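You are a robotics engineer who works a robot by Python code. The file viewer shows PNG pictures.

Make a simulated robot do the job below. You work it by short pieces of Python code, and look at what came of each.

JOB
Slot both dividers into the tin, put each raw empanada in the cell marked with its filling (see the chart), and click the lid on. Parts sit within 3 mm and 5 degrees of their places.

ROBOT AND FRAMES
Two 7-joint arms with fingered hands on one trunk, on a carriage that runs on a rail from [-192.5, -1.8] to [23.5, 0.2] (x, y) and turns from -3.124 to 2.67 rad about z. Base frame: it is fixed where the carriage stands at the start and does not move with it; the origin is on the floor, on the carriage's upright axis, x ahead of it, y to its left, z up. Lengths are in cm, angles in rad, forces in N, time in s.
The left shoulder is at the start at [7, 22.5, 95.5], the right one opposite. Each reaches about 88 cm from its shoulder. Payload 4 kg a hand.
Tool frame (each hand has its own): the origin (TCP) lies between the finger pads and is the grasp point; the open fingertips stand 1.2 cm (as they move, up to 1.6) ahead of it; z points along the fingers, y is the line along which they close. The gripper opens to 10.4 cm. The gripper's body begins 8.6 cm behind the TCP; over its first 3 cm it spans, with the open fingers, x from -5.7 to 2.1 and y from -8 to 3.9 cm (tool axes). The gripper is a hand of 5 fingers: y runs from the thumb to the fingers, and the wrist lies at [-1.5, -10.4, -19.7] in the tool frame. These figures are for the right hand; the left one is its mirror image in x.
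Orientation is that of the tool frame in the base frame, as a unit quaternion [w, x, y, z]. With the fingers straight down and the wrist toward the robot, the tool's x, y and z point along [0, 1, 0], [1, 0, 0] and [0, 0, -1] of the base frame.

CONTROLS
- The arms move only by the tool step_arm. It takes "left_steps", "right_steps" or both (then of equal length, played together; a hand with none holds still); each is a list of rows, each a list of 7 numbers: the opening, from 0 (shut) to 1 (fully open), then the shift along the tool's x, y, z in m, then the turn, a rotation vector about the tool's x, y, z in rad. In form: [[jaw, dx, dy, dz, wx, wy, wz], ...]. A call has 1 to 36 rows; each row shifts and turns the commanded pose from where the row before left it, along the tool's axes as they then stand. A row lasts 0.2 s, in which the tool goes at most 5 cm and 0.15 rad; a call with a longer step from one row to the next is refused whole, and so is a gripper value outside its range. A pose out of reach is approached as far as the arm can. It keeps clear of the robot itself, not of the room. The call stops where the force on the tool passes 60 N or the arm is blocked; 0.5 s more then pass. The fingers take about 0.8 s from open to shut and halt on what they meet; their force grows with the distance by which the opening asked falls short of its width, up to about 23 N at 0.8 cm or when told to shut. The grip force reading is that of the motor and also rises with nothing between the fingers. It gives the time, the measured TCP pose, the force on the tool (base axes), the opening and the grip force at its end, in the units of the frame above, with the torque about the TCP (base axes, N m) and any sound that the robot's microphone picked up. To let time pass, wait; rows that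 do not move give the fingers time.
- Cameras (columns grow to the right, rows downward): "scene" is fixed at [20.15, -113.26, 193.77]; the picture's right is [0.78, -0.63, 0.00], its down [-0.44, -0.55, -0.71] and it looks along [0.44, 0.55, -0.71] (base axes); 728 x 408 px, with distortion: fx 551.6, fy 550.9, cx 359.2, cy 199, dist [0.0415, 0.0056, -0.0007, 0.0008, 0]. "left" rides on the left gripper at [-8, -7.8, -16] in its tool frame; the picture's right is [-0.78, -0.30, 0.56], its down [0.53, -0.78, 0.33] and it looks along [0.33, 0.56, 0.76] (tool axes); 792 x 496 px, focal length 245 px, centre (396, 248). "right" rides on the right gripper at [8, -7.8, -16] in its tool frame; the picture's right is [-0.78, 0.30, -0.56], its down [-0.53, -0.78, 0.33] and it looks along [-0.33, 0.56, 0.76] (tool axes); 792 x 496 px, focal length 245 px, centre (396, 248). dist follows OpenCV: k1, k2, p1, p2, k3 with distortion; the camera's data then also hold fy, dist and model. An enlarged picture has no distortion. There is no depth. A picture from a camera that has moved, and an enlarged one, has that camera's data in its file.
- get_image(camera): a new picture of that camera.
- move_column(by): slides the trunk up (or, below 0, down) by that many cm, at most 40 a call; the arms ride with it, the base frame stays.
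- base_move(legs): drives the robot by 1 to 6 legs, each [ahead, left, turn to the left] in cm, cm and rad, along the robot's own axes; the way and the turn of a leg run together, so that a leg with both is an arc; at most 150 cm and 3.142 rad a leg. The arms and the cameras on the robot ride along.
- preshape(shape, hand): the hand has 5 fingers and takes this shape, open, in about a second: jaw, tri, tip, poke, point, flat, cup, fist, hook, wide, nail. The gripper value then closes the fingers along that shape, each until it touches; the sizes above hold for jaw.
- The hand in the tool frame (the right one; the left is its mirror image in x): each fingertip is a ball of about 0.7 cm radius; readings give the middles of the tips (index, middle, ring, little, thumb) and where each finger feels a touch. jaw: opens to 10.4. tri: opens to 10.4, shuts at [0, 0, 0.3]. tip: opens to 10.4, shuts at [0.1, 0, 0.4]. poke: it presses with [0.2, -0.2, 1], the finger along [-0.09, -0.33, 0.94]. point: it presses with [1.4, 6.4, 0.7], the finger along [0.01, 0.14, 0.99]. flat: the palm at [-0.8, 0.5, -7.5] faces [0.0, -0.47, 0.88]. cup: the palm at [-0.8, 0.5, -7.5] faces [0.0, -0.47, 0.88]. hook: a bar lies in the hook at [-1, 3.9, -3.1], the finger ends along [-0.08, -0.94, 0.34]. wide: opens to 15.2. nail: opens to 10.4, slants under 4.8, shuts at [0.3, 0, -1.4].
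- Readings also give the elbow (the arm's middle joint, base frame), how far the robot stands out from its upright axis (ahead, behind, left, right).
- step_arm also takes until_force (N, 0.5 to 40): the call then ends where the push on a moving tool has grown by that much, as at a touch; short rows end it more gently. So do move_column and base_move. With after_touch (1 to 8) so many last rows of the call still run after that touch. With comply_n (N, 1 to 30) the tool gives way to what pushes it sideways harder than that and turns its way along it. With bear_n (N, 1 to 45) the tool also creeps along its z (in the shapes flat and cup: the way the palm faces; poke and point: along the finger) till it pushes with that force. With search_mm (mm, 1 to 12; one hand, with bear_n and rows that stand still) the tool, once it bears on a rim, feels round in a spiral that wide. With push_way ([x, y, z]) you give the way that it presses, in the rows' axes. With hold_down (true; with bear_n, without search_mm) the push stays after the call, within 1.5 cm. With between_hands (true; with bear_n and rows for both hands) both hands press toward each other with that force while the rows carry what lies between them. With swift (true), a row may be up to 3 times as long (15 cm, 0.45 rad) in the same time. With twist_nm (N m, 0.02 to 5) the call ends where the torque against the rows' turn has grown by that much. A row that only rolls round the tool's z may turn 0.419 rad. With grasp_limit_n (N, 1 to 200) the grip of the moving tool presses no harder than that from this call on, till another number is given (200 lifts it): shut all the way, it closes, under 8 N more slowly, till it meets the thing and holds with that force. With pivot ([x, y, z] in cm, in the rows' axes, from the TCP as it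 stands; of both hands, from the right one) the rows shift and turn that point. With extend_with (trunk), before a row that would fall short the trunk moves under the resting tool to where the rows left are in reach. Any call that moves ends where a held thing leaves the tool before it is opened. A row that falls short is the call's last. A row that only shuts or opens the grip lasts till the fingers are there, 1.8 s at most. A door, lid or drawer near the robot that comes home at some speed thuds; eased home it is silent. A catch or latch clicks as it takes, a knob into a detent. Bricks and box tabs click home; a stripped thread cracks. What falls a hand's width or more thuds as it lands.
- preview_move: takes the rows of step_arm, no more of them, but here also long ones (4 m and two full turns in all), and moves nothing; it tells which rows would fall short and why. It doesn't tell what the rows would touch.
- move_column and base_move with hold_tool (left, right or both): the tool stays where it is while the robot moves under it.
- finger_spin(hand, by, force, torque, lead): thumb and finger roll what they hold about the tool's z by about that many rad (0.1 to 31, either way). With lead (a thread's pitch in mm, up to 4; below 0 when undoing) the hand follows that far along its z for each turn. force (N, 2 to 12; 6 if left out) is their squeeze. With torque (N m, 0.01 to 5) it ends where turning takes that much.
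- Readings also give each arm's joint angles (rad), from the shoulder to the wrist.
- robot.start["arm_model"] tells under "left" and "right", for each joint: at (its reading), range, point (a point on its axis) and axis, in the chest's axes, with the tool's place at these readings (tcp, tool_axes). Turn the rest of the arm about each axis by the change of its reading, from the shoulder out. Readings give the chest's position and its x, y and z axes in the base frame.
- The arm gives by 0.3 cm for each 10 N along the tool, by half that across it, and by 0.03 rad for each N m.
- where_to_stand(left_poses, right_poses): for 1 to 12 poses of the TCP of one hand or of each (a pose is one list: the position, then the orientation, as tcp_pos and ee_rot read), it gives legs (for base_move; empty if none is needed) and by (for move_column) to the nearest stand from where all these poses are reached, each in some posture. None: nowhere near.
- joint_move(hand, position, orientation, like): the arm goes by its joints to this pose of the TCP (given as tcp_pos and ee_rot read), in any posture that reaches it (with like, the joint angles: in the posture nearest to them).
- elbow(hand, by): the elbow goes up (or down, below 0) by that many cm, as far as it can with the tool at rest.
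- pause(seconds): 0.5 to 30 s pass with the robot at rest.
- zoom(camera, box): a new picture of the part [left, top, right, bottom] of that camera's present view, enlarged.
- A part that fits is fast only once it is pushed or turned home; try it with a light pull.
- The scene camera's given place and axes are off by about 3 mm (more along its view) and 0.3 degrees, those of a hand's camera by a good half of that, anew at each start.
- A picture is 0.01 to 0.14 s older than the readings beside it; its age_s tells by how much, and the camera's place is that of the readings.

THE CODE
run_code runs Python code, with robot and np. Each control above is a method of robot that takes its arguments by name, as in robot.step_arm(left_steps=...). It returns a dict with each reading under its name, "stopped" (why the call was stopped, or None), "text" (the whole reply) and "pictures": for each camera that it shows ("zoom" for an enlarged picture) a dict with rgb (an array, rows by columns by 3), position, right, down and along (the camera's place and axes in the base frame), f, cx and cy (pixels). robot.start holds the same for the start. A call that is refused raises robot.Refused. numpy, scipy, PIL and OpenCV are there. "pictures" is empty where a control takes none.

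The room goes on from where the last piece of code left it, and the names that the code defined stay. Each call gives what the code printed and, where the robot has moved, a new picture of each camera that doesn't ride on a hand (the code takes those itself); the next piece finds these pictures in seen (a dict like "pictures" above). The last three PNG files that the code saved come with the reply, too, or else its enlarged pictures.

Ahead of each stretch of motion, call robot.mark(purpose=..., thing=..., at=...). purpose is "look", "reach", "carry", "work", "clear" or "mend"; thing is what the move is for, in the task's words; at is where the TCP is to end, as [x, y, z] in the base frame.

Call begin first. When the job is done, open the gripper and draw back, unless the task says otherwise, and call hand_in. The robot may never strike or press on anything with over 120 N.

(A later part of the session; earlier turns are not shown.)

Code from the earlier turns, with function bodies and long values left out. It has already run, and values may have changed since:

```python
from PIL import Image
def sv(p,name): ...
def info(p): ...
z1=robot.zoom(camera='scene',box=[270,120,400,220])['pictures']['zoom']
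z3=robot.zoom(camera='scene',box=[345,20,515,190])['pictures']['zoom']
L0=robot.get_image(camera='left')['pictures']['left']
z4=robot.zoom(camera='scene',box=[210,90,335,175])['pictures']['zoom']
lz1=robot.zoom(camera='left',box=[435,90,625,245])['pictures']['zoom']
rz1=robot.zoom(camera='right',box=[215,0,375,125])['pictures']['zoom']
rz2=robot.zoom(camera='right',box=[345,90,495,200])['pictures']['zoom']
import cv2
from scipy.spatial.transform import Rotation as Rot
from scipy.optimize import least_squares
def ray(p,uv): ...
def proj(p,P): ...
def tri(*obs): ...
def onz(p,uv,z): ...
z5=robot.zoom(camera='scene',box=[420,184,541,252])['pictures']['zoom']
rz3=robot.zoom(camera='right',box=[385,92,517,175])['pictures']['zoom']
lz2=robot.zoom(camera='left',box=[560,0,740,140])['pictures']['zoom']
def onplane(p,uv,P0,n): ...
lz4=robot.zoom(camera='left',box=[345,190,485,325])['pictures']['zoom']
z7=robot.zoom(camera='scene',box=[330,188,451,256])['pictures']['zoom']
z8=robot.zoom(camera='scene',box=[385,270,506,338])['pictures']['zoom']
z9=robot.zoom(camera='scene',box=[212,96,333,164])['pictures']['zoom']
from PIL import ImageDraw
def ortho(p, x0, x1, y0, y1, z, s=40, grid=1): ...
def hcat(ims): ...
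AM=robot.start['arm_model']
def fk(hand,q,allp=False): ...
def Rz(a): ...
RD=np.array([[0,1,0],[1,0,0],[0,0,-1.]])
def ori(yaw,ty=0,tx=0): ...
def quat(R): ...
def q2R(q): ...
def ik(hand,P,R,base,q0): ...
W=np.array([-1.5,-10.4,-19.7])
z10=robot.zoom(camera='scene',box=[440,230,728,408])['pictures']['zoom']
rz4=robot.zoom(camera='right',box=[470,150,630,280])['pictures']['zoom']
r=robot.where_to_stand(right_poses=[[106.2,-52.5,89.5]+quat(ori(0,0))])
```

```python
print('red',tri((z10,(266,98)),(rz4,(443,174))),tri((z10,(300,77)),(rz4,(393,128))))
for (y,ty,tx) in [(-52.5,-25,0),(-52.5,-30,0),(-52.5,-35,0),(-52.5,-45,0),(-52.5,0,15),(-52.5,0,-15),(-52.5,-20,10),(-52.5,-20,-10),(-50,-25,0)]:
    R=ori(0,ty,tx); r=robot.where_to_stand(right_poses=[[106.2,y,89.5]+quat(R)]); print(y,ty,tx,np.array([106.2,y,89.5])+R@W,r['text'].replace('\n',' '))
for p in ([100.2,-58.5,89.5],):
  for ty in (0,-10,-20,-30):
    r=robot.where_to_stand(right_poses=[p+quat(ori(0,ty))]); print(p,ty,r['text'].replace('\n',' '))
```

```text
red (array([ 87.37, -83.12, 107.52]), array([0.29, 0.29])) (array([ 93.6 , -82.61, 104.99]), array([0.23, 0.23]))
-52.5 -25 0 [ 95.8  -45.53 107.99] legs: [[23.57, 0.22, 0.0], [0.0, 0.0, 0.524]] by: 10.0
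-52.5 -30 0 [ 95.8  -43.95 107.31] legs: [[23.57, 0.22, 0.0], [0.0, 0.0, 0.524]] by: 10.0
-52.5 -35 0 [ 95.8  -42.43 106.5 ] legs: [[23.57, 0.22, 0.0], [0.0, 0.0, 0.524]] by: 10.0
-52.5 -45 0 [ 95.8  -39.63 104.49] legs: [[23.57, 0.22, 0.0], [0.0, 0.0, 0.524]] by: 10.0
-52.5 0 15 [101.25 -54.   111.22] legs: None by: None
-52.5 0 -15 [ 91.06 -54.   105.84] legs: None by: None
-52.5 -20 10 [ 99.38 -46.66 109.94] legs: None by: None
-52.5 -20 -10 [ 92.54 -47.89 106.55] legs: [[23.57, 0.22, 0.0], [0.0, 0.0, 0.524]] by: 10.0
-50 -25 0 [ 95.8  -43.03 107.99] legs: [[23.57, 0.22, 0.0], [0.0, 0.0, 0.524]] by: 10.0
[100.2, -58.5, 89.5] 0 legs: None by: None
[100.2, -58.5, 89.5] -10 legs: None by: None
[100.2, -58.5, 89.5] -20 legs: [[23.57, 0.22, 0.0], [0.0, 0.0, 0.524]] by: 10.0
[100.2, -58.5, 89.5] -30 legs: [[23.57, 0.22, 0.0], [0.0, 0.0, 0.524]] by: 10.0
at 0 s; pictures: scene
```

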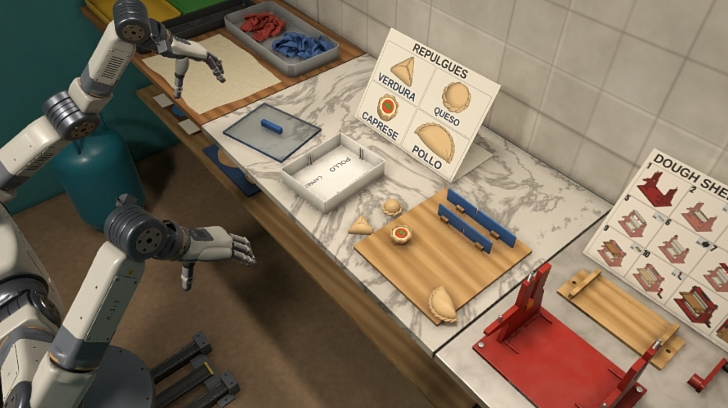

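```python
base=(23.45,0.1,0.526,108.5)
q=np.array(robot.start['right_joint angles'])
poses={'longpick':([106.1,-53.3,89.5],ori(0.6,-25)),'longup':([106.1,-53.3,95],ori(0.6,-25)),'mid':([95,-38,99],ori(48,-25)),'longplace':([84.3,-18.6,89.5],ori(96,-25)),
'shortpick':([100.2,-59.3,89.5],ori(0,-25)),'shortplace':([86.7,-21,89.5],ori(6,-25)),
'pollo':([80.6,-69,88],ori(-25)),'pollomid':([86,-40,97],ori(35)),'polloplace':([92.2,-13.3,88],ori(96)),
'tri':([81.5,-38,87],ori(30)),'triplace':([93,-22,88],ori(6)),'que':([92,-38,87],ori(6)),'queplace':([82,-23.3,88],ori(6)),
'cap':([86.4,-48,88],ori(6)),'capplace':([81,-14.5,88],ori(6)),'lid':([85.9,10.7,88.5],ori(17)),'lidmid':([86,-4,97],ori(56)),'lidplace':([87.6,-18.3,93.5],ori(96))}
for k,(P,R) in poses.items():
    q,e,el=ik('right',P,R,base,q); print(k,q,round(e,2),el)
print('blocks long',tri((z5,(219,131)),(lz2,(253,41)))[0],onz(z5,(259,161),88.0),onz(z5,(425,285),88.0),onz(z5,(468,316),88.0))
print('blocks short',tri((z5,(127,194)),(rz3,(216,241)),(lz2,(343,70))),onz(z5,(164,223),88.0),onz(z5,(332,355),88.0),onz(z5,(374,387),88.0))
print('chart',tri((z3,(270,18)),(L0,(331,67))), onz(z3,(183,230),85.8), onz(z3,(414,392),85.8))
r=robot.where_to_stand(right_poses=[list(P)+quat(R) for k,(P,R) in poses.items() if k in('longpick','longup','longplace','shortpick','shortplace','pollo','polloplace','triplace','capplace','lid','lidplace')]); print(r['text'])
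```

```text
longpick [ 0.81  1.27 -0.27  0.76  0.76 -1.06 -0.29] 0.0 [ 64.84 -39.19 102.45]
longup [ 1.02  1.26 -0.31  0.74  0.68 -1.17 -0.36] 0.0 [ 65.93 -38.43 104.29]
mid [ 0.37  1.01  0.73  1.56  0.9  -1.76 -0.93] 0.0 [ 62.14 -37.58  93.27]
longplace [ 0.18  0.7   0.68  1.96  1.3  -1.9  -1.23] 0.0 [ 57.41 -32.68  84.  ]
shortpick [ 0.37  1.17  0.55  0.91  0.53 -1.2  -0.52] 0.0 [ 61.92 -40.25  97.64]
shortplace [ 0.25  0.85  0.17  2.16  0.3  -1.96  0.26] 0.0 [ 60.17 -34.46  87.58]
pollo [-0.02  1.02  1.55  1.11  0.38 -1.57 -0.48] 0.0 [ 55.64 -41.97  92.47]
pollomid [ 0.08  1.04  1.04  1.57  1.14 -1.96 -0.54] 0.0 [ 57.94 -40.75  92.82]
polloplace [ 0.7   0.79  0.11  1.32  1.3  -1.96 -1.12] 0.0 [ 67.51 -28.56  91.63]
tri [ 0.01  0.69  1.15  1.84  0.95 -1.96 -0.59] 0.0 [ 53.22 -35.26  83.43]
triplace [ 0.43  0.56  0.53  1.85  0.37 -1.84 -0.01] 0.0 [ 61.76 -25.67  83.53]
que [ 0.3   0.71  0.89  1.64  0.52 -1.77 -0.33] 0.0 [ 59.86 -31.63  85.1 ]
queplace [ 0.1   0.59  0.71  2.23  0.58 -1.96  0.14] 0.0 [ 54.47 -30.94  81.21]
cap [ 0.03  0.83  1.17  1.57  0.73 -1.77 -0.44] 0.0 [ 55.26 -37.92  86.98]
capplace [ 0.15  0.67  0.37  2.32  0.54 -1.96  0.48] 0.0 [ 56.7  -31.72  82.91]
lid [ 0.7   0.29 -0.28  1.89  0.18 -1.91  0.51] 0.0 [ 65.03 -12.52  84.8 ]
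lidmid [ 0.72  0.68  0.1   1.91  1.02 -1.96 -0.1 ] 0.0 [ 67.9  -24.95  89.99]
lidplace [ 0.56  1.02  0.17  1.49  1.59 -1.96 -0.99] 0.0 [ 64.92 -35.59  94.78]
blocks long [105.38 -49.2   88.12] [105.18 -51.68  88.  ] [105.33 -61.21  88.  ] [105.42 -63.53  88.  ]
blocks short (array([ 99.52, -49.46,  87.63]), array([0.23, 0.5 , 0.45])) [ 99.25 -51.68  88.  ] [ 99.34 -61.39  88.  ] [ 99.4  -63.68  88.  ]
chart (array([124.76,   0.94, 112.07]), array([0.19, 0.19])) [110.9    1.35  85.8 ] [112.25 -40.66  85.8 ]
legs: None
by: None
at 0 s; pictures: scene
```

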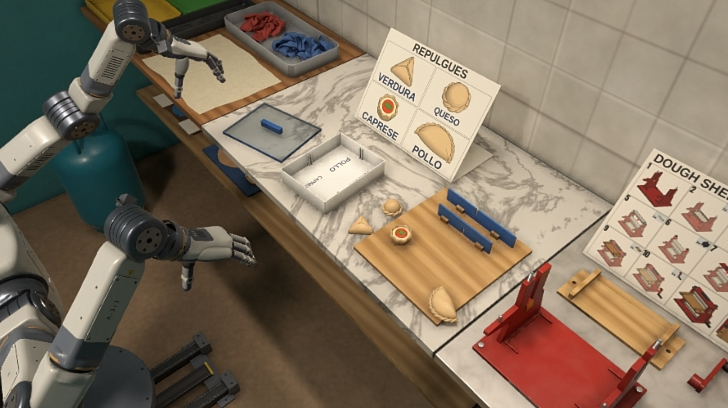

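```python
for k,(P,R) in poses.items():
    r=robot.where_to_stand(right_poses=[list(P)+quat(R)]+([list(poses['longpick'][0])+quat(poses['longpick'][1])] if k!='longpick' else [])); print(k,r['text'].replace('\n',' '))
base=(23.45,0.1,0.526,119)
q=np.array(robot.start['right_joint angles'])
for k,(P,R) in poses.items():
    q,e,el=ik('right',P,R,base,q); print(k,q,round(e,2),el)
```

```text
longpick legs: [[23.57, 0.22, 0.0], [0.0, 0.0, 0.524]] by: 10.0
longup legs: None by: None
mid legs: [[23.57, 0.22, 0.0], [0.0, 0.0, 0.524]] by: 10.0
longplace legs: [[23.57, 0.22, 0.0], [0.0, 0.0, 0.524]] by: 10.0
shortpick legs: [[23.57, 0.22, 0.0], [0.0, 0.0, 0.524]] by: 10.0
shortplace legs: [[23.57, 0.22, 0.0], [0.0, 0.0, 0.524]] by: 10.0
pollo legs: [[23.57, 0.22, 0.0], [0.0, 0.0, 0.524]] by: 10.0
pollomid legs: [[23.57, 0.22, 0.0], [0.0, 0.0, 0.524]] by: 10.0
polloplace legs: [[23.57, 0.22, 0.0], [0.0, 0.0, 0.524]] by: 10.0
tri legs: [[23.57, 0.22, 0.0], [0.0, 0.0, 0.524]] by: 10.0
triplace legs: [[23.57, 0.22, 0.0], [0.0, 0.0, 0.524]] by: 10.0
que legs: [[23.57, 0.22, 0.0], [0.0, 0.0, 0.524]] by: 10.0
queplace legs: [[23.57, 0.22, 0.0], [0.0, 0.0, 0.524]] by: 10.0
cap legs: [[23.57, 0.22, 0.0], [0.0, 0.0, 0.524]] by: 10.0
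capplace legs: [[23.57, 0.22, 0.0], [0.0, 0.0, 0.524]] by: 10.0
lid legs: [[23.57, 0.22, 0.0], [0.0, 0.0, 0.524]] by: 10.0
lidmid legs: [[23.57, 0.22, 0.0], [0.0, 0.0, 0.524]] by: 10.0
lidplace legs: [[23.57, 0.22, 0.0], [0.0, 0.0, 0.524]] by: 10.0
longpick [ 0.63  1.19 -0.28  0.66  0.81 -0.83 -0.25] 0.0 [ 64.61 -38.25 109.47]
longup [ 0.69  1.25 -0.28  0.74  0.8  -0.95 -0.25] 0.0 [ 64.42 -39.19 111.44]
mid [-0.03  0.95  0.8   1.59  1.01 -1.45 -0.92] 0.0 [ 55.8  -40.02 100.28]
longplace [-0.16  0.72  0.61  1.9   1.34 -1.51 -1.39] 0.0 [ 50.46 -37.12  94.23]
shortpick [ 0.23  1.08  0.53  0.83  0.57 -0.97 -0.49] 0.0 [ 60.48 -39.68 104.69]
shortplace [ 0.05  0.59  0.23  2.09  0.04 -1.71  0.16] 0.0 [ 53.33 -30.89  91.14]
pollo [-0.17  0.88  1.49  1.04  0.54 -1.32 -0.46] 0.0 [ 51.85 -41.29  99.24]
pollomid [-0.1   0.86  1.05  1.6   1.11 -1.76 -0.65] 0.0 [ 53.36 -39.6   98.08]
polloplace [ 0.55  0.63  0.27  1.26  1.07 -1.9  -1.33] 0.0 [ 64.71 -25.6   96.8 ]
tri [ 0.09  0.44  1.19  1.77  0.71 -1.86 -0.88] 0.0 [ 51.93 -28.1   89.24]
triplace [ 0.41  0.22  0.75  1.79  0.1  -1.64 -0.35] 0.0 [ 57.8  -16.09  89.49]
que [ 0.34  0.46  1.03  1.58  0.32 -1.61 -0.59] 0.0 [ 58.61 -24.62  91.33]
queplace [ 0.22  0.08  0.88  2.17  0.18 -1.79 -0.4 ] 0.0 [ 50.37 -15.29  86.32]
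cap [ 0.22  0.58  1.26  1.51  0.45 -1.68 -0.75] 0.0 [ 56.75 -30.11  92.5 ]
capplace [ 0.23 -0.08  0.67  2.25 -0.03 -1.76 -0.31] 0.0 [48.06 -9.89 86.27]
lid [ 0.46 -0.3   0.22  1.84 -0.38 -1.56 -0.1 ] 0.0 [50.07  0.7  90.71]
lidmid [ 0.49  0.36  0.33  1.94  0.68 -1.96 -0.43] 0.0 [ 61.49 -18.27  92.06]
lidplace [ 0.37  0.8   0.35  1.49  1.33 -1.96 -1.18] 0.0 [ 62.14 -32.22  98.12]
at 0 s; pictures: scene
```

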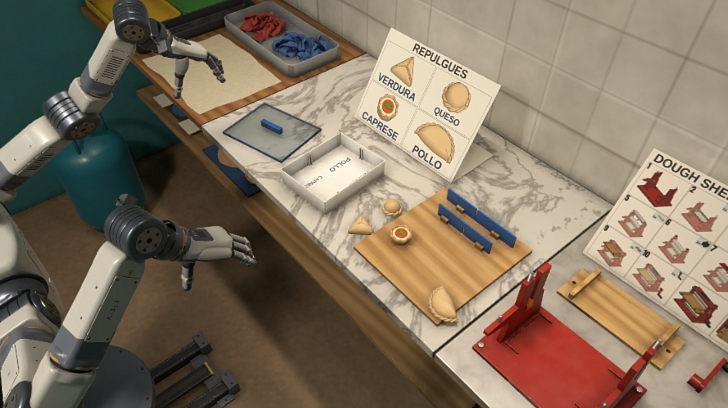

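```python
robot.mark(purpose='reach',thing='long divider',at=[106.1,-53.3,89.5])
r=robot.move_column(by=21.5,hold_tool='right'); print(r['stopped'],r['right_tcp_pos'],r['left_tcp_pos'],r['right_elbow'],r['chest position'])
r=robot.base_move(legs=[[23.57,0.22,0.0],[0,0,0.6]],hold_tool='left'); print(r['text'])
L1=robot.get_image(camera='left')['pictures']['left']; sv(L1,'l1.png')
R1=robot.get_image(camera='right')['pictures']['right']; sv(R1,'r1.png')
```

```text
None [39.59, -46.28, 109.97] [62.51, 0.46, 138.64] [11.69, -53.52, 103.12] [-0.14, 0.02, 116.82]
time_s: 13.9
left_tcp_pos: [62.54, 0.62, 138.75]
left_ee_rot: [0.0, 0.706, 0.708, 0.002]
left_force: [-0.3, 0.2, 0.7]
left_ft_torque: [-0.01, 0.02, 0.01]
left_gripper_width: 10.4
left_finger_force: 0.0
left_shape: jaw
left_fingertips: [[-0.65, 5.81, 0.31], [1.17, 5.92, 0.44], [2.8, 5.96, 0.01], [4.32, 5.7, -1.9], [-0.01, -5.89, 0.18]]
left_joint angles: [2.41, -0.244, -1.054, 1.103, 1.677, -1.744, 0.951]
left_elbow: [39.64, 26.2, 141.93]
right_tcp_pos: [82.43, -15.64, 110.11]
right_ee_rot: [0.001, 0.466, 0.885, 0.0]
right_force: [-0.5, 0.2, -0.4]
right_ft_torque: [0.02, -0.01, 0.01]
right_gripper_width: 10.35
right_finger_force: 0.0
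right_shape: jaw
right_fingertips: [[0.62, 5.82, 0.27], [-1.11, 5.87, 0.43], [-2.79, 5.92, -0.02], [-4.31, 5.7, -1.89], [-0.02, -5.95, 0.21]]
right_joint angles: [0.232, 1.096, 0.637, 2.114, 1.272, -1.934, 0.244]
right_elbow: [63.53, -36.9, 103.44]
trunk travel left (down, up): [-66.5, 27.5]
robot x, y, heading: [23.58, 0.24, 0.601]
stands out: [47.2, 204.5, 143.4, 60.3]
chest position: [23.54, 0.21, 116.95]
chest axes: [[0.8242, 0.5663, -0.0002], [-0.5663, 0.8242, 0.0], [0.0002, 0.0002, 1.0]]
at 14 s; pictures: scene, l1.png, r1.png
```

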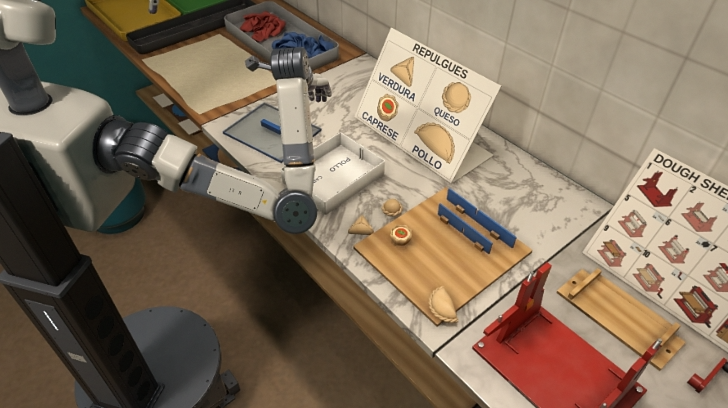

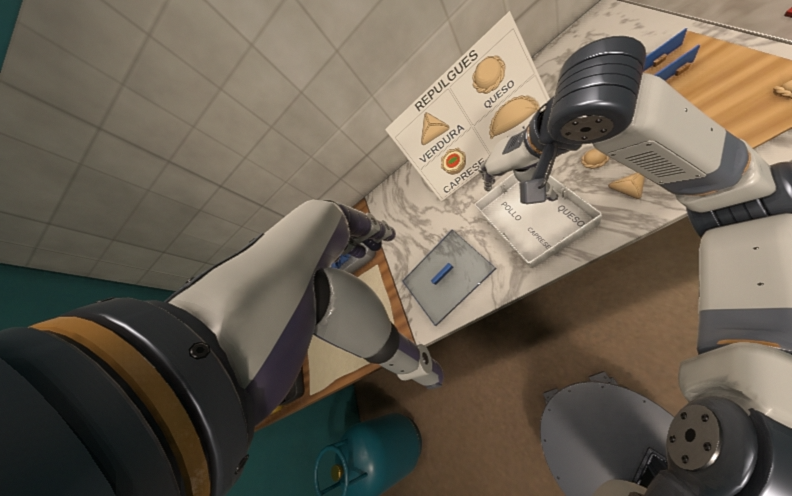

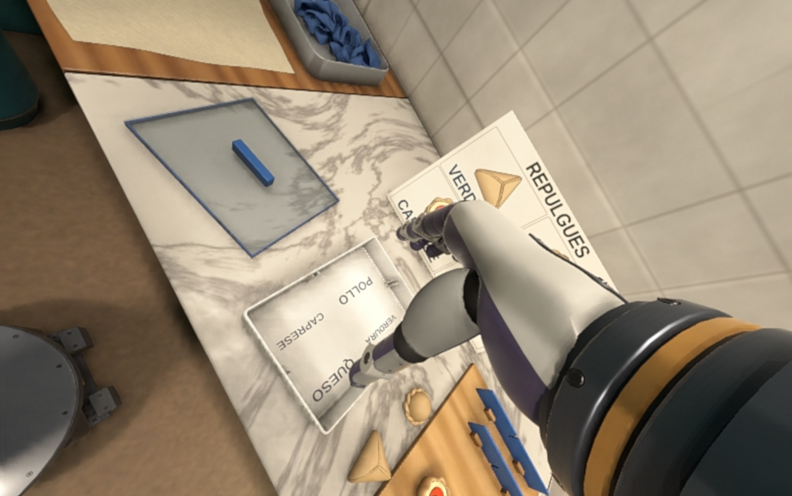

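```python
def zm(cam,box,name=None):
    p=robot.zoom(camera=cam,box=[int(b) for b in box])['pictures']['zoom']
    if name: sv(p,name)
    return p
a1=zm('right',[235,228,425,440],'a1.png')
a2=zm('right',[115,90,345,262],'a2.png')
a3=zm('right',[335,350,560,496],'a3.png')
a4=zm('right',[295,230,427,313]); a5=zm('right',[235,295,367,378]); a6=zm('right',[270,355,402,438])
```

```text
at 14 s; pictures: a1.png, a2.png, a3.png
```

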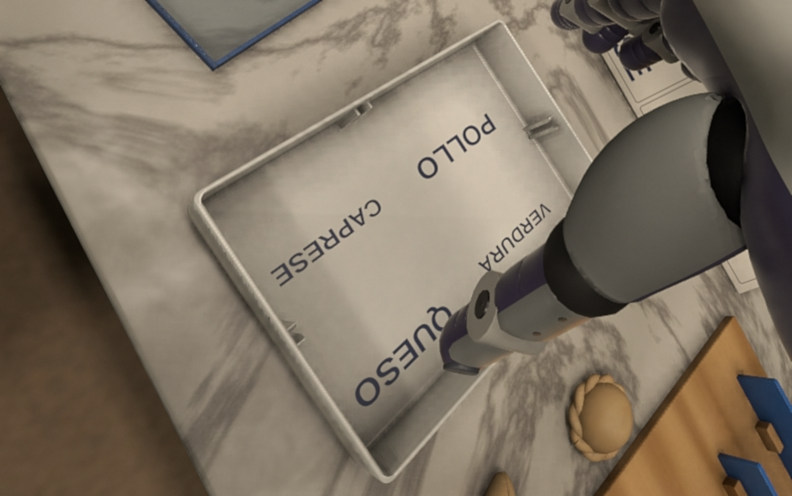

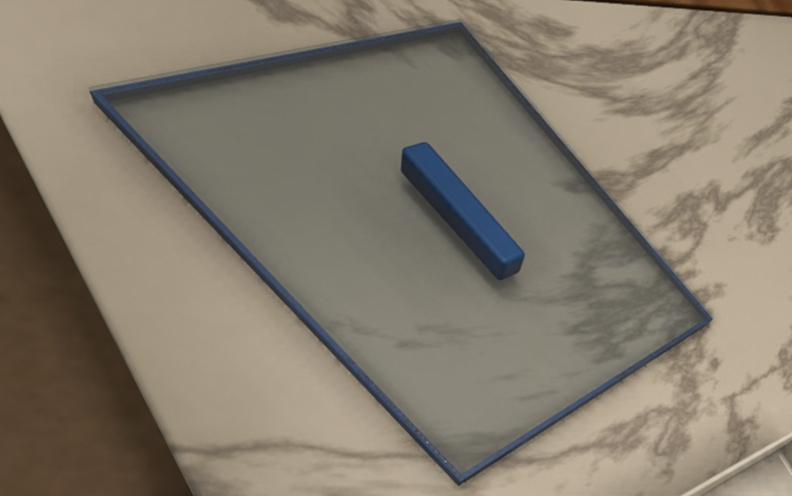

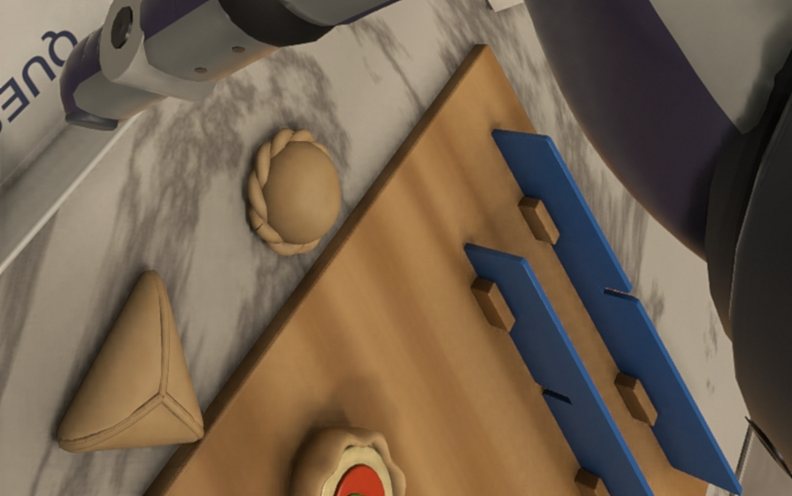

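```python
from scipy.spatial.transform import Slerp
from scipy.interpolate import PchipInterpolator, CubicSpline
ST={'r':r,'jaw':1.0}
def cur(hand='right'):
    r=ST['r']; return np.array(r[hand+'_tcp_pos'],float), q2R(r[hand+'_ee_rot'])
def rows_from(poses,P0,R0):
    rows=[]
    for P,R,j in poses:
        d=R0.T@(np.array(P)-P0)/100; w=Rot.from_matrix(R0.T@R).as_rotvec()
        rows.append([float(np.clip(j,0,1))]+[float(x) for x in d]+[float(x) for x in w]); P0,R0=np.array(P,float),R
    return rows
def path(wps,v=3.6,w=0.12,acc=1.0,blend=3.0,vend=0.0,start=None):
    """wps: (P,R,jaw); rounded polyline, eased; v cm/row, w rad/row"""
    P0,R0=start if start is not None else cur()
    pts=[(P0,R0,ST['jaw'])]+[(np.array(P,float),R,j) for P,R,j in wps]
    seg=[max(np.linalg.norm(b[0]-a[0]),np.linalg.norm(Rot.from_matrix(a[1].T@b[1]).as_rotvec())*v/w,1e-3) for a,b in zip(pts,pts[1:])]
    s=np.r_[0,np.cumsum(seg)]; Lt=s[-1]
    Ps=np.array([p[0] for p in pts]); sl=Slerp(s,Rot.from_matrix([p[1] for p in pts])); J=[p[2] for p in pts]
    ss=[0];vv=0
    while ss[-1]<Lt-1e-6:
        rem=Lt-ss[-1]; vv=min(v,vv+acc,max(np.sqrt(2*acc*rem+vend**2+acc*acc/4)-acc/2,0.1)); ss.append(ss[-1]+vv)
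    ss=np.array(ss[1:])*Lt/ss[-1]
    out=[]
    for x in ss:
        b=min(blend,x,Lt-x); u=np.clip(x+b*np.linspace(-1,1,21),0,Lt); wt=np.hanning(23)[1:-1]; wt/=wt.sum()
        P=np.array([np.interp(u,s,Ps[:,i])@wt for i in range(3)]); R=sl(u).mean(weights=wt).as_matrix()
        out.append((P,R,np.interp(x,s,J)))
    return rows_from(out,P0,R0)
def brief(r):
    P=np.array(r['right_tcp_pos']); R=q2R(r['right_ee_rot'])
    print('t',r['time_s'],'stop',r['stopped'],'P',P,'yaw/lean',ylt(R),'F',r['right_force'],'T',r['right_ft_torque'],'w',r['right_gripper_width'],'ff',r['right_finger_force'],'el',r['right_elbow'])
    extra={k:v for k,v in r.items() if k not in robot.start and k not in('pictures',)}
    if extra: print('  ',extra)
def ylt(R):
    y=R[:,1]; yaw=np.degrees(np.arctan2(y[1],y[0])); M=(Rz(np.radians(yaw))@RD).T@R
    return np.array([yaw,np.degrees(np.arctan2(M[0,2],M[2,2])),np.degrees(np.arcsin(y[2]))])
def run(rows,**kw):
    r=robot.step_arm(right_steps=rows,**kw); ST['r']=r; ST['jaw']=rows[-1][0]; brief(r); return r
def prev(rows):
    r=robot.preview_move(right_steps=rows); print(len(rows),'rows:',r['text'])
def shot(cam,name=None):
    p=robot.get_image(camera=cam)['pictures'][cam]; 
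    if name: sv(p,name)
    return p
r=robot.preshape(shape='tri',hand='right'); ST['r']=r; print(r['right_fingertips'],r['right_gripper_width'])
Rl=ori(0.6,-30)
rows=path([([103,-48,98],ori(3,-28),0.3),([106.15,-53.2,94],Rl,0.3)])
prev(rows)
prev(path([([106.15,-53.2,94],Rl,0.3),([106.15,-53.2,89.4],Rl,0.3)]))
```

```text
[[0.92, 5.86, 0.24], [-0.9, 5.91, 0.41], [-2.54, -0.84, -5.0], [-3.72, -0.75, -5.55], [0.07, -5.96, 0.16]] 10.21
16 rows: every row is in reach
right fingertips at the last pose, as now bent (base frame): [[111.9, -52.4, 93.1], [112.0, -54.0, 93.9], [105.3, -52.7, 99.4], [105.2, -53.5, 100.5], [100.1, -53.2, 93.7]]
18 rows: every row is in reach
right fingertips at the last pose, as now bent (base frame): [[111.9, -52.4, 88.5], [112.0, -54.0, 89.3], [105.3, -52.8, 94.8], [105.2, -53.5, 95.9], [100.1, -53.2, 89.1]]
at 15 s; pictures: scene
```

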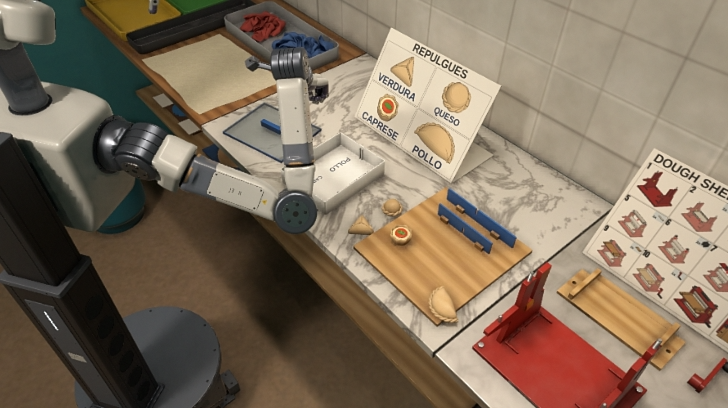

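```python
rows=path([([103,-48,98.5],ori(3,-28),0.3),([106.15,-53.4,94],Rl,0.3)])
r=run(rows); print(r['right_fingertips'],r['right_joint angles'],r['chest position'])
R2=shot('right','r2.png'); L2=shot('left')
b1=zm('right',[250,130,514,296],'b1.png')
```

```text
t 18.6 stop None P [106.02 -53.3   93.82] yaw/lean [  0.58 -29.84  -0.32] F [0.0, 0.4, 0.6] T [0.04, -0.01, 0.04] w 3.25 ff 0.1 el [64.31, -38.95, 109.38]
   {"right joints allow a turn about the tool's z of": [1.396, -0.349]}
[[0.86, 2.28, 0.46], [-0.9, 2.08, 0.45], [-2.55, -0.78, -5.46], [-3.71, -0.83, -6.25], [-0.04, -2.38, 0.36]] [0.274, 1.312, 0.091, 0.843, 0.745, -0.96, -0.208] [23.51, 0.19, 116.95]
at 19 s; pictures: scene, r2.png, b1.png
```

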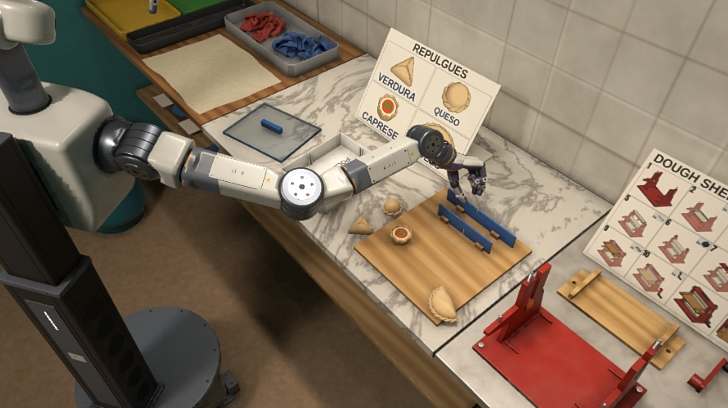

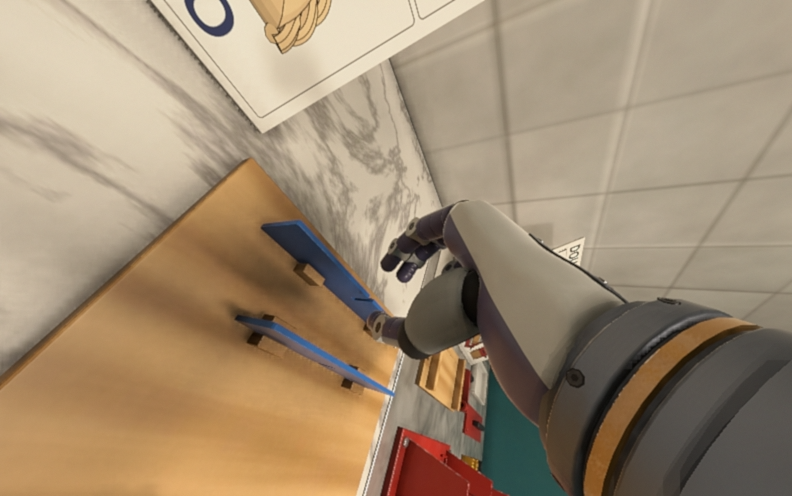

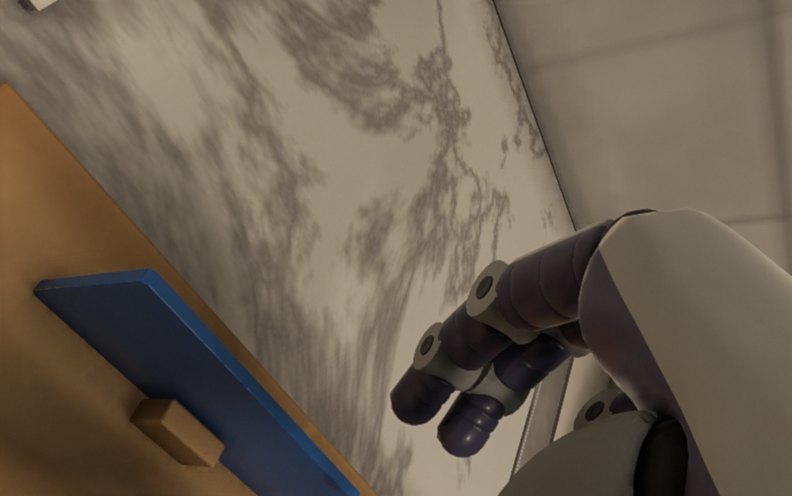

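```python
def box_edges(c,yaw,L,T,z0,z1):
    u=np.array([np.cos(np.radians(yaw)),np.sin(np.radians(yaw)),0]); n=np.array([-u[1],u[0],0]); c=np.array([c[0],c[1],0.])
    V={(a,b,k):c+a*L/2*u+b*T/2*n+np.array([0,0,(z0,z1)[k]]) for a in(-1,1) for b in(-1,1) for k in(0,1)}
    return [(V[p],V[q]) for p in V for q in V if p<q and sum(x!=y for x,y in zip(p,q))==1]
def overlay(p,edges,name=None,col=(255,255,0),pts=[],crop=None,sc=1):
    im=np.ascontiguousarray(p['rgb'].astype(np.uint8)).copy()
    off=np.zeros(2)
    if crop is not None: im=im[crop[1]:crop[3],crop[0]:crop[2]]; off=np.array(crop[:2])
    if sc!=1: im=cv2.resize(im,None,fx=sc,fy=sc,interpolation=cv2.INTER_CUBIC)
    im=np.ascontiguousarray(im)
    f=lambda P:(proj(p,P)-off+0.5)*sc-0.5
    for a,b in edges:
        P=np.linspace(a,b,24); ok=(P-p['position'])@p['along']>1
        if ok.sum()<2: continue
        uv=np.clip(f(P[ok]),-1e5,1e5)
        cv2.polylines(im,[np.round(uv*16).astype(np.int32)],False,col,1,cv2.LINE_AA,4)
    for P in pts:
        uv=f(np.array(P,float)); cv2.circle(im,tuple(int(x) for x in np.round(uv*16)),3*16,(255,0,0),1,cv2.LINE_AA,4)
    im=Image.fromarray(im)
    if name: im.save(name)
    return im
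b2=zm('right',[225,210,423,334],'b2.png'); b3=zm('right',[225,295,403,407],'b3.png')
E=box_edges((106.2,-56.6),90.6,22.6,0.3,86.7,90.7)+box_edges((100.2,-56.65),90.3,17.7,0.3,86.7,90.7)
overlay(b2,E,'b2o.png')
```

```text
at 19 s; pictures: b2.png, b3.png, b2o.png
```

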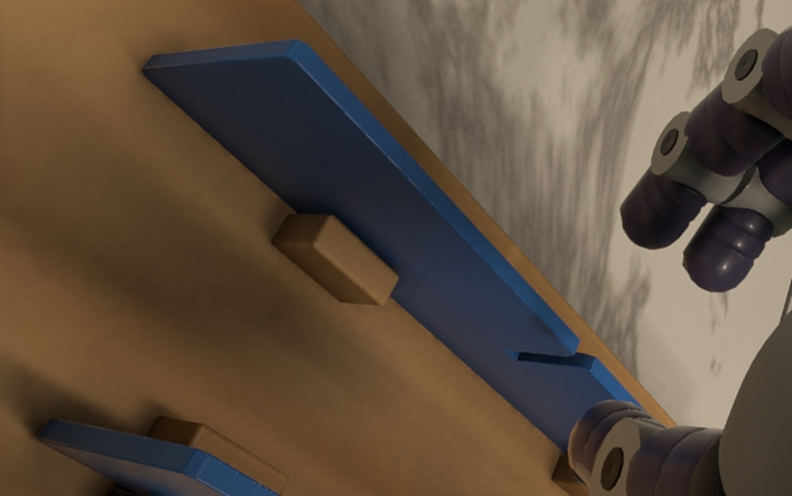

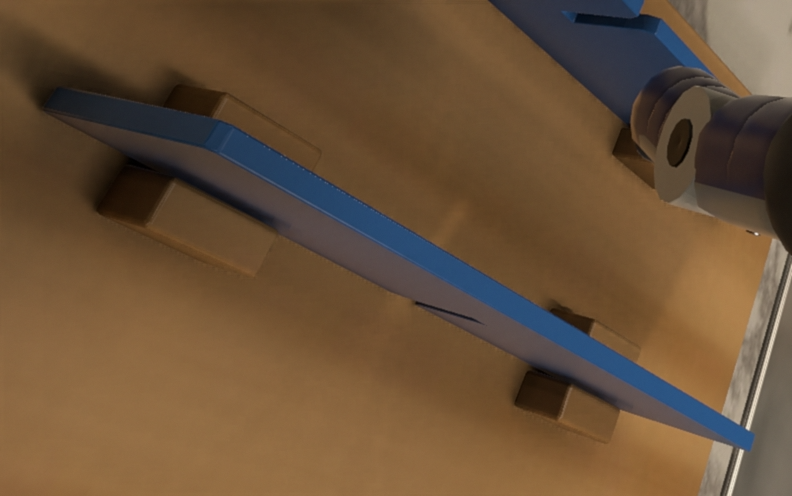

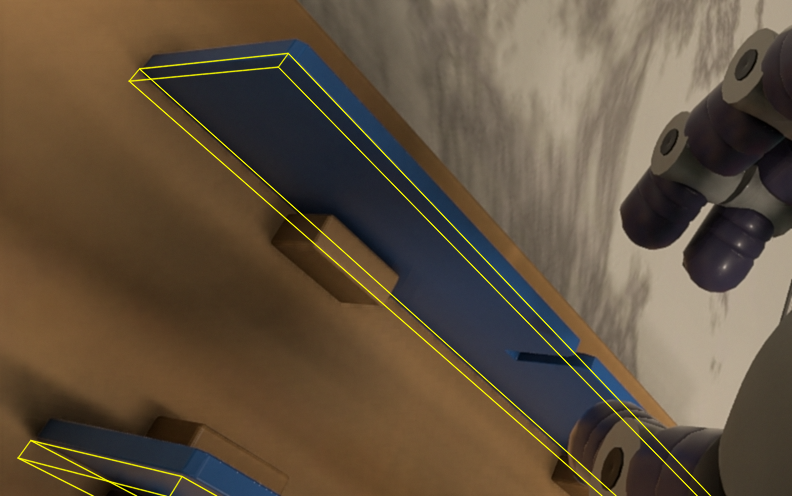

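```python
VIEWS={}
def reg(name,p,cam,pose): 
    p['name']=name; p['cam']=cam; p['pose']=pose; VIEWS[name]=p
    p['gray']=cv2.cvtColor(p['rgb'].astype(np.uint8),cv2.COLOR_RGB2GRAY).astype(np.float32)
for n in 'z1 z2 z3 z4 z5 z6 z7 z8 z9 z10'.split(): reg(n,globals()[n],'scene','S')
for n in 'L0 lz1 lz2 lz3 lz4'.split(): reg(n,globals()[n],'left','L0')
for n in 'R0 rz1 rz2 rz3 rz4'.split(): reg(n,globals()[n],'right','R0')
for n in 'R1 a1 a2 a3 a4 a5 a6'.split(): reg(n,globals()[n],'right','R1')
for n in 'R2 b1 b2 b3'.split(): reg(n,globals()[n],'right','R2')
reg('L2',L2,'left','L2')
for i,bx in enumerate([[380,220,512,303],[380,270,512,353],[470,200,602,283],[400,120,560,220]]):
    reg(f'l2_{i}',zm('left',bx),'left','L2')
for i,bx in enumerate([[0,60,200,185],[150,0,350,125],[280,0,480,125],[0,160,200,285]]):
    reg(f'r2_{i}',zm('right',bx),'right','R2')
for i,bx in enumerate([[490,150,611,218],[490,200,611,268],[430,290,551,358],[300,60,421,128]]):
    reg(f's_{i}',zm('scene',bx),'scene','S')
def patch(p,P,e1,e2,half,res):
    a=np.arange(-half,half+1)*res
    G=P+a[None,:,None]*e1+a[:,None,None]*e2
    if ((G[[0,0,-1,-1],[0,-1,0,-1]]-p['position'])@p['along']).min()<2: return None
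    uv=proj(p,G).astype(np.float32); h,w=p['gray'].shape
    if uv[...,0].min()<0 or uv[...,1].min()<0 or uv[...,0].max()>w-1 or uv[...,1].max()>h-1: return None
    sc=max(np.linalg.norm(uv[half,half+1]-uv[half,half]),1e-3)*max(np.linalg.norm(uv[half+1,half]-uv[half,half]),1e-3)
    im=cv2.remap(p['gray'],uv[...,0],uv[...,1],cv2.INTER_LINEAR)
    im=cv2.GaussianBlur(im,(0,0),1.0)-cv2.GaussianBlur(im,(0,0),6)
    return im,np.sqrt(sc)
def match(ref,im):
    c=cv2.matchTemplate(im,ref,cv2.TM_CCOEFF_NORMED); _,m,_,(x,y)=cv2.minMaxLoc(c)
    if x in(0,c.shape[1]-1) or y in(0,c.shape[0]-1): return None
    H=np.array([[c[y,x+1]-2*m+c[y,x-1],(c[y+1,x+1]-c[y+1,x-1]-c[y-1,x+1]+c[y-1,x-1])/4],[0,c[y+1,x]-2*m+c[y-1,x]]]);H[1,0]=H[0,1]
    g=np.array([c[y,x+1]-c[y,x-1],c[y+1,x]-c[y-1,x]])/2
    if np.linalg.eigvalsh(H).max()>-0.012: return None
    d=-np.linalg.solve(H,g)
    return m,np.array([x,y])+d-(c.shape[0]-1)/2
def track(P,e1,e2,res=0.07,half=20,srch=13,thr=0.8,views=None):
    best={}
    for n,p in (views or VIEWS).items():
        o=patch(p,P,e1,e2,half+srch,res)
        if o is None: continue
        if p['pose'] not in best or o[1]>best[p['pose']][2]: best[p['pose']]=(p,o[0],o[1])
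    top=[]
    for k,(p,im,sc) in best.items():
        ref=im[srch:-srch,srch:-srch]
        if ref.std()<2: continue
        obs=[(p['name'],proj(p,P))]
        for k2,(p2,im2,sc2) in best.items():
            if k2==k: continue
            m=match(ref,im2)
            if m and m[0]>thr: obs.append((p2['name'],proj(p2,P+res*(m[1][0]*e1+m[1][1]*e2))))
        if len(obs)>len(top): top=obs
    return top
ex,ey,ez=np.eye(3)
TR=[]
for x in np.arange(74,130,2.5):
    for y in np.arange(-74,24,2.5):
        P=np.array([x,y,85.7]); o=track(P,ex,ey)
        if len(o)>=2: TR.append(('table',P,o))
print(len(TR)); from collections import Counter
print(Counter(VIEWS[n]['pose'] for t in TR for n,_ in t[2]))
c0=np.array([110.9,1.35,85.8]);c1=np.array([112.25,-40.66,85.8]);c2=np.array([124.76,0.94,112.07])
e1=(c1-c0)/np.linalg.norm(c1-c0); e2=c2-c0; e2-=e1*(e2@e1); e2/=np.linalg.norm(e2)
for a in np.arange(2,41,2.5):
    for b in np.arange(2,28,2.5):
        P=c0+a*e1+b*e2; o=track(P,e1,e2)
        if len(o)>=2: TR.append(('chart',P,o))
for x in np.arange(78,99,1.5):
    for y in np.arange(-27,-10,1.5):
        P=np.array([x,y,86.3]); o=track(P,ex,ey,half=15)
        if len(o)>=2: TR.append(('floor',P,o))
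print(len(TR),Counter((t[0],VIEWS[n]['pose']) for t in TR for n,_ in t[2]))
```

```text
360
Counter({'L2': 247, 'S': 239, 'L0': 228, 'R1': 218, 'R0': 112, 'R2': 64})
566 Counter({('table', 'L2'): 247, ('table', 'S'): 239, ('table', 'L0'): 228, ('table', 'R1'): 218, ('chart', 'S'): 118, ('chart', 'L2'): 114, ('table', 'R0'): 112, ('chart', 'L0'): 85, ('floor', 'L2'): 78, ('floor', 'L0'): 78, ('table', 'R2'): 64, ('floor', 'R1'): 60, ('floor', 'R0'): 49, ('floor', 'S'): 42, ('chart', 'R1'): 38, ('chart', 'R0'): 26})
at 19 s; pictures: 092_zoom.png, 093_zoom.png, 094_zoom.png
```

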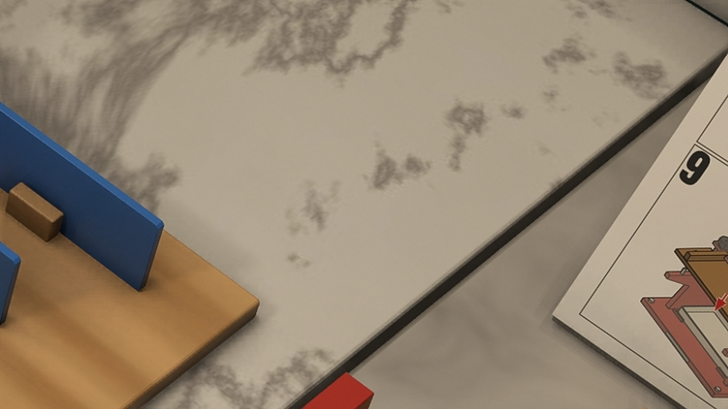

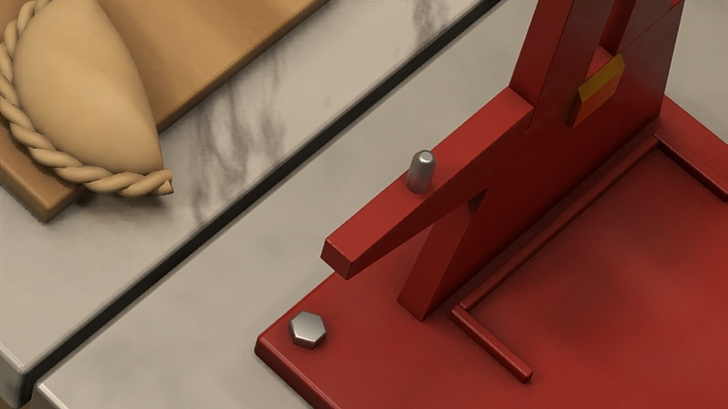

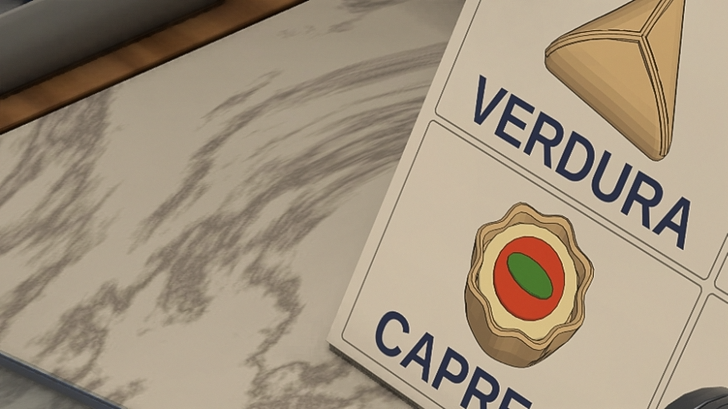

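```python
def camR(p): 
    M=np.array([p['right'],p['down'],p['along']],float).T; U,_,Vt=np.linalg.svd(M); return U@Vt
def local(p,uv,hp):
    o,d=ray(p,np.asarray(uv,float)+hp); return camR(p).T@d
def BA(TR,hp=0.5,sp=0.04,sr=0.06,verbose=True):
    poses=sorted({VIEWS[n]['pose'] for t in TR for n,_ in t[2]}); cams=['scene','left','right']
    pv={p['pose']:p for p in VIEWS.values()}
    ti=[];pi=[];dl=[]
    for i,t in enumerate(TR):
        for n,uv in t[2]:
            ti.append(i);pi.append(poses.index(VIEWS[n]['pose']));dl.append(local(VIEWS[n],uv,hp))
    ti=np.array(ti);pi=np.array(pi);dl=np.array(dl); kind=np.array([t[0] for t in TR])
    def cp(x):
        O=[];Rs=[]
        for k,po in enumerate(poses):
            p=pv[po]; c=cams.index(p['cam']); e=x[6*c:6*c+6]+x[18+6*k:24+6*k]; Rc=camR(p)
            O.append(p['position']+Rc@e[:3]); Rs.append(Rc@Rot.from_rotvec(np.radians(e[3:])).as_matrix())
        return np.array(O),np.array(Rs)
    wt=np.ones(len(ti))
    def res(x,ret=False):
        O,Rs=cp(x); d=np.einsum('nij,nj->ni',Rs[pi],dl); o=O[pi]
        M=(np.eye(3)-d[:,:,None]*d[:,None,:]); A=np.zeros((len(TR),3,3)); b=np.zeros((len(TR),3))
        np.add.at(A,ti,M*wt[:,None,None]**2); np.add.at(b,ti,np.einsum('nij,nj->ni',M,o)*wt[:,None]**2)
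        for kk,z in(('table',x[-2]),('floor',x[-1])):
            A[kind==kk,2,2]+=1; b[kind==kk,2]+=z
        X=np.linalg.solve(A+1e-9*np.eye(3),b[...,None])[...,0]
        e=np.einsum('nij,nj->ni',M,X[ti]-o)
        if ret: return X,np.linalg.norm(e,axis=1)
        pri=np.r_[x[:3]/[.25,.25,.4],x[3:6]/.25,x[6:9]/.14,x[9:12]/.15,x[12:15]/.14,x[15:18]/.15,x[18:-2]/np.tile([sp]*3+[sr]*3,len(poses))]
        return np.r_[(e*wt[:,None]).ravel()/0.05,(X[kind=='table',2]-x[-2])/0.05,(X[kind=='floor',2]-x[-1])/0.05,pri]
    x=np.r_[np.zeros(18+6*len(poses)),85.7,86.2]
    for it,s in enumerate([0.4,0.15,0.08,0.05,0.04,0.04]):
        X,e=res(x,True); wt=1/(1+(e/s)**2)
        sol=least_squares(res,x,max_nfev=6); x=sol.x
    X,e=res(x,True); cov=np.linalg.inv(sol.jac.T@sol.jac); sd=np.sqrt(np.diag(cov))
    if verbose:
        print('median err',np.median(e),'table',x[-2],'floor',x[-1],sd[-2:])
        for c in range(3): print(cams[c],x[6*c:6*c+6],sd[6*c:6*c+6])
        for k,po in enumerate(poses): print(po,x[18+6*k:24+6*k],round(np.median(e[pi==k]),3))
    return {'cam':{c:x[6*i:6*i+6] for i,c in enumerate(cams)},'pose':{po:x[18+6*k:24+6*k] for k,po in enumerate(poses)},'table':x[-2],'floor':x[-1],'X':X}
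np.set_printoptions(precision=3,suppress=True)
C0=BA(TR,hp=0.0); CAL=BA(TR,hp=0.5)
```

```text
median err 0.014333462211765442 table 85.0274797504592 floor 85.66707916299933 [0.099 0.099]
scene [-0.045  0.07  -0.602 -0.098  0.226  0.071] [0.144 0.131 0.141 0.069 0.076 0.069]
left [-0.097 -0.007 -0.011 -0.045  0.043  0.02 ] [0.087 0.085 0.082 0.061 0.063 0.059]
right [ 0.01  -0.014  0.124 -0.045  0.226 -0.097] [0.084 0.08  0.074 0.056 0.05  0.055]
L0 [-0.016  0.012 -0.026 -0.003  0.02   0.001] 0.029
L2 [ 0.008 -0.013  0.025 -0.004 -0.013  0.002] 0.01
R0 [ 0.009 -0.     0.018  0.021 -0.012 -0.048] 0.011
R1 [-0.007 -0.005  0.    -0.005  0.044  0.003] 0.015
R2 [-0.002  0.004 -0.008 -0.023  0.005  0.03 ] 0.009
S [-0.001  0.002 -0.006 -0.006  0.013  0.004] 0.012
median err 0.007524977247831759 table 85.03825700404495 floor 85.67322709952029 [0.096 0.096]
scene [ 0.053  0.042 -0.56  -0.094  0.194  0.09 ] [0.135 0.122 0.132 0.066 0.073 0.068]
left [-0.12   0.102 -0.003  0.074  0.038 -0.06 ] [0.083 0.08  0.078 0.056 0.057 0.057]
right [ 0.049 -0.054  0.137 -0.055  0.184 -0.124] [0.08  0.078 0.073 0.054 0.048 0.053]
L0 [-0.005 -0.001 -0.031  0.019  0.005  0.008] 0.01
L2 [-0.005  0.009  0.031 -0.007  0.001 -0.017] 0.005
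R0 [ 0.017 -0.005  0.019  0.027 -0.003 -0.026] 0.007
R1 [ 0.004 -0.015 -0.005 -0.009  0.035  0.001] 0.007
R2 [-0.018  0.015 -0.003 -0.027 -0.003  0.006] 0.008
S [ 0.001  0.001 -0.006 -0.005  0.011  0.005] 0.009
at 19 s; pictures: none, as the robot has not moved
```

```python
def fix(p,cam=None):
    cam=cam or p['cam']; e=CAL['cam'][cam]+CAL['pose'].get(p.get('pose'),np.zeros(6)); Rc=camR(p)
    q=dict(p); q['position']=p['position']+Rc@e[:3]; M=Rc@Rot.from_rotvec(np.radians(e[3:])).as_matrix()
    q['right'],q['down'],q['along']=M.T; q['cx']=p['cx']-.5; q['cy']=p['cy']-.5
    return q
F={n:fix(p) for n,p in VIEWS.items()}
def T(*obs):
    X,e=tri(*[(F[n],uv) for n,uv in obs]); return X,e
print('long +y top',T(('z5',(177,25)),('rz3',(230,60)),('lz2',(174,51)),('b2',(295,46)),('a3',(546,136))))
print('long +y bot',T(('z5',(163,91)),('rz3',(176,124)),('lz2',(173,125)),('b2',(143,69)),('a3',(493,131))))
print('long -y top',T(('z5',(577,320)),('rz3',(539,368)),('a3',(740,491))))
print('short +y top',T(('z5',(122,117)),('rz3',(239,156)),('lz2',(308,37)),('b3',(219,138)),('a3',(523,259))))
print('short +y bot',T(('z5',(109,182)),('rz3',(184,217)),('lz2',(300,118)),('b3',(44,107))))
print('short -y top',T(('z5',(434,355)),('rz3',(495,402)),('b3',(752,443))))
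print('notch a',T(('z5',(341,146)),('rz3',(370,202)),('b2',(577,346))),T(('z5',(354,156)),('rz3',(380,211)),('b2',(593,362))))
print('A',T(('z1',(144,201)),('lz1',(333,440)),('rz1',(138,124)),('a1',(198,198))))
print('B',T(('z1',(387,52)),('lz1',(125,228)),('a1',(501,23))))
print('C',T(('z1',(566,166)),('lz1',(343,34)),('rz1',(653,221))))
print('D',T(('z1',(324,333)),('lz1',(652,202)),('rz1',(521,411)),('a1',(388,479))))
```

```text
long +y top (array([106.792, -45.677,  90.331]), array([0.037, 0.11 , 0.054, 0.037, 0.149]))
long +y bot (array([106.607, -45.668,  86.31 ]), array([0.04 , 0.027, 0.029, 0.039, 0.114]))
long -y top (array([106.998, -68.427,  90.319]), array([0.029, 0.03 , 0.057]))
short +y top (array([100.759, -48.208,  90.397]), array([0.039, 0.041, 0.119, 0.091, 0.093]))
short +y bot (array([100.567, -48.192,  86.369]), array([0.047, 0.029, 0.043, 0.026]))
short -y top (array([100.899, -65.996,  90.439]), array([0.018, 0.023, 0.02 ]))
notch a (array([106.842, -55.519,  90.364]), array([0.039, 0.047, 0.018])) (array([106.847, -56.254,  90.384]), array([0.014, 0.049, 0.041]))
A (array([ 75.714, -10.602,  90.378]), array([0.074, 0.117, 0.103, 0.065]))
B (array([98.759, -8.202, 90.277]), array([0.095, 0.114, 0.098]))
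C (array([100.617, -26.19 ,  90.316]), array([0.086, 0.098, 0.032]))
D (array([ 77.749, -28.596,  90.314]), array([0.044, 0.046, 0.033, 0.029]))
at 19 s; pictures: none, as the robot has not moved
```

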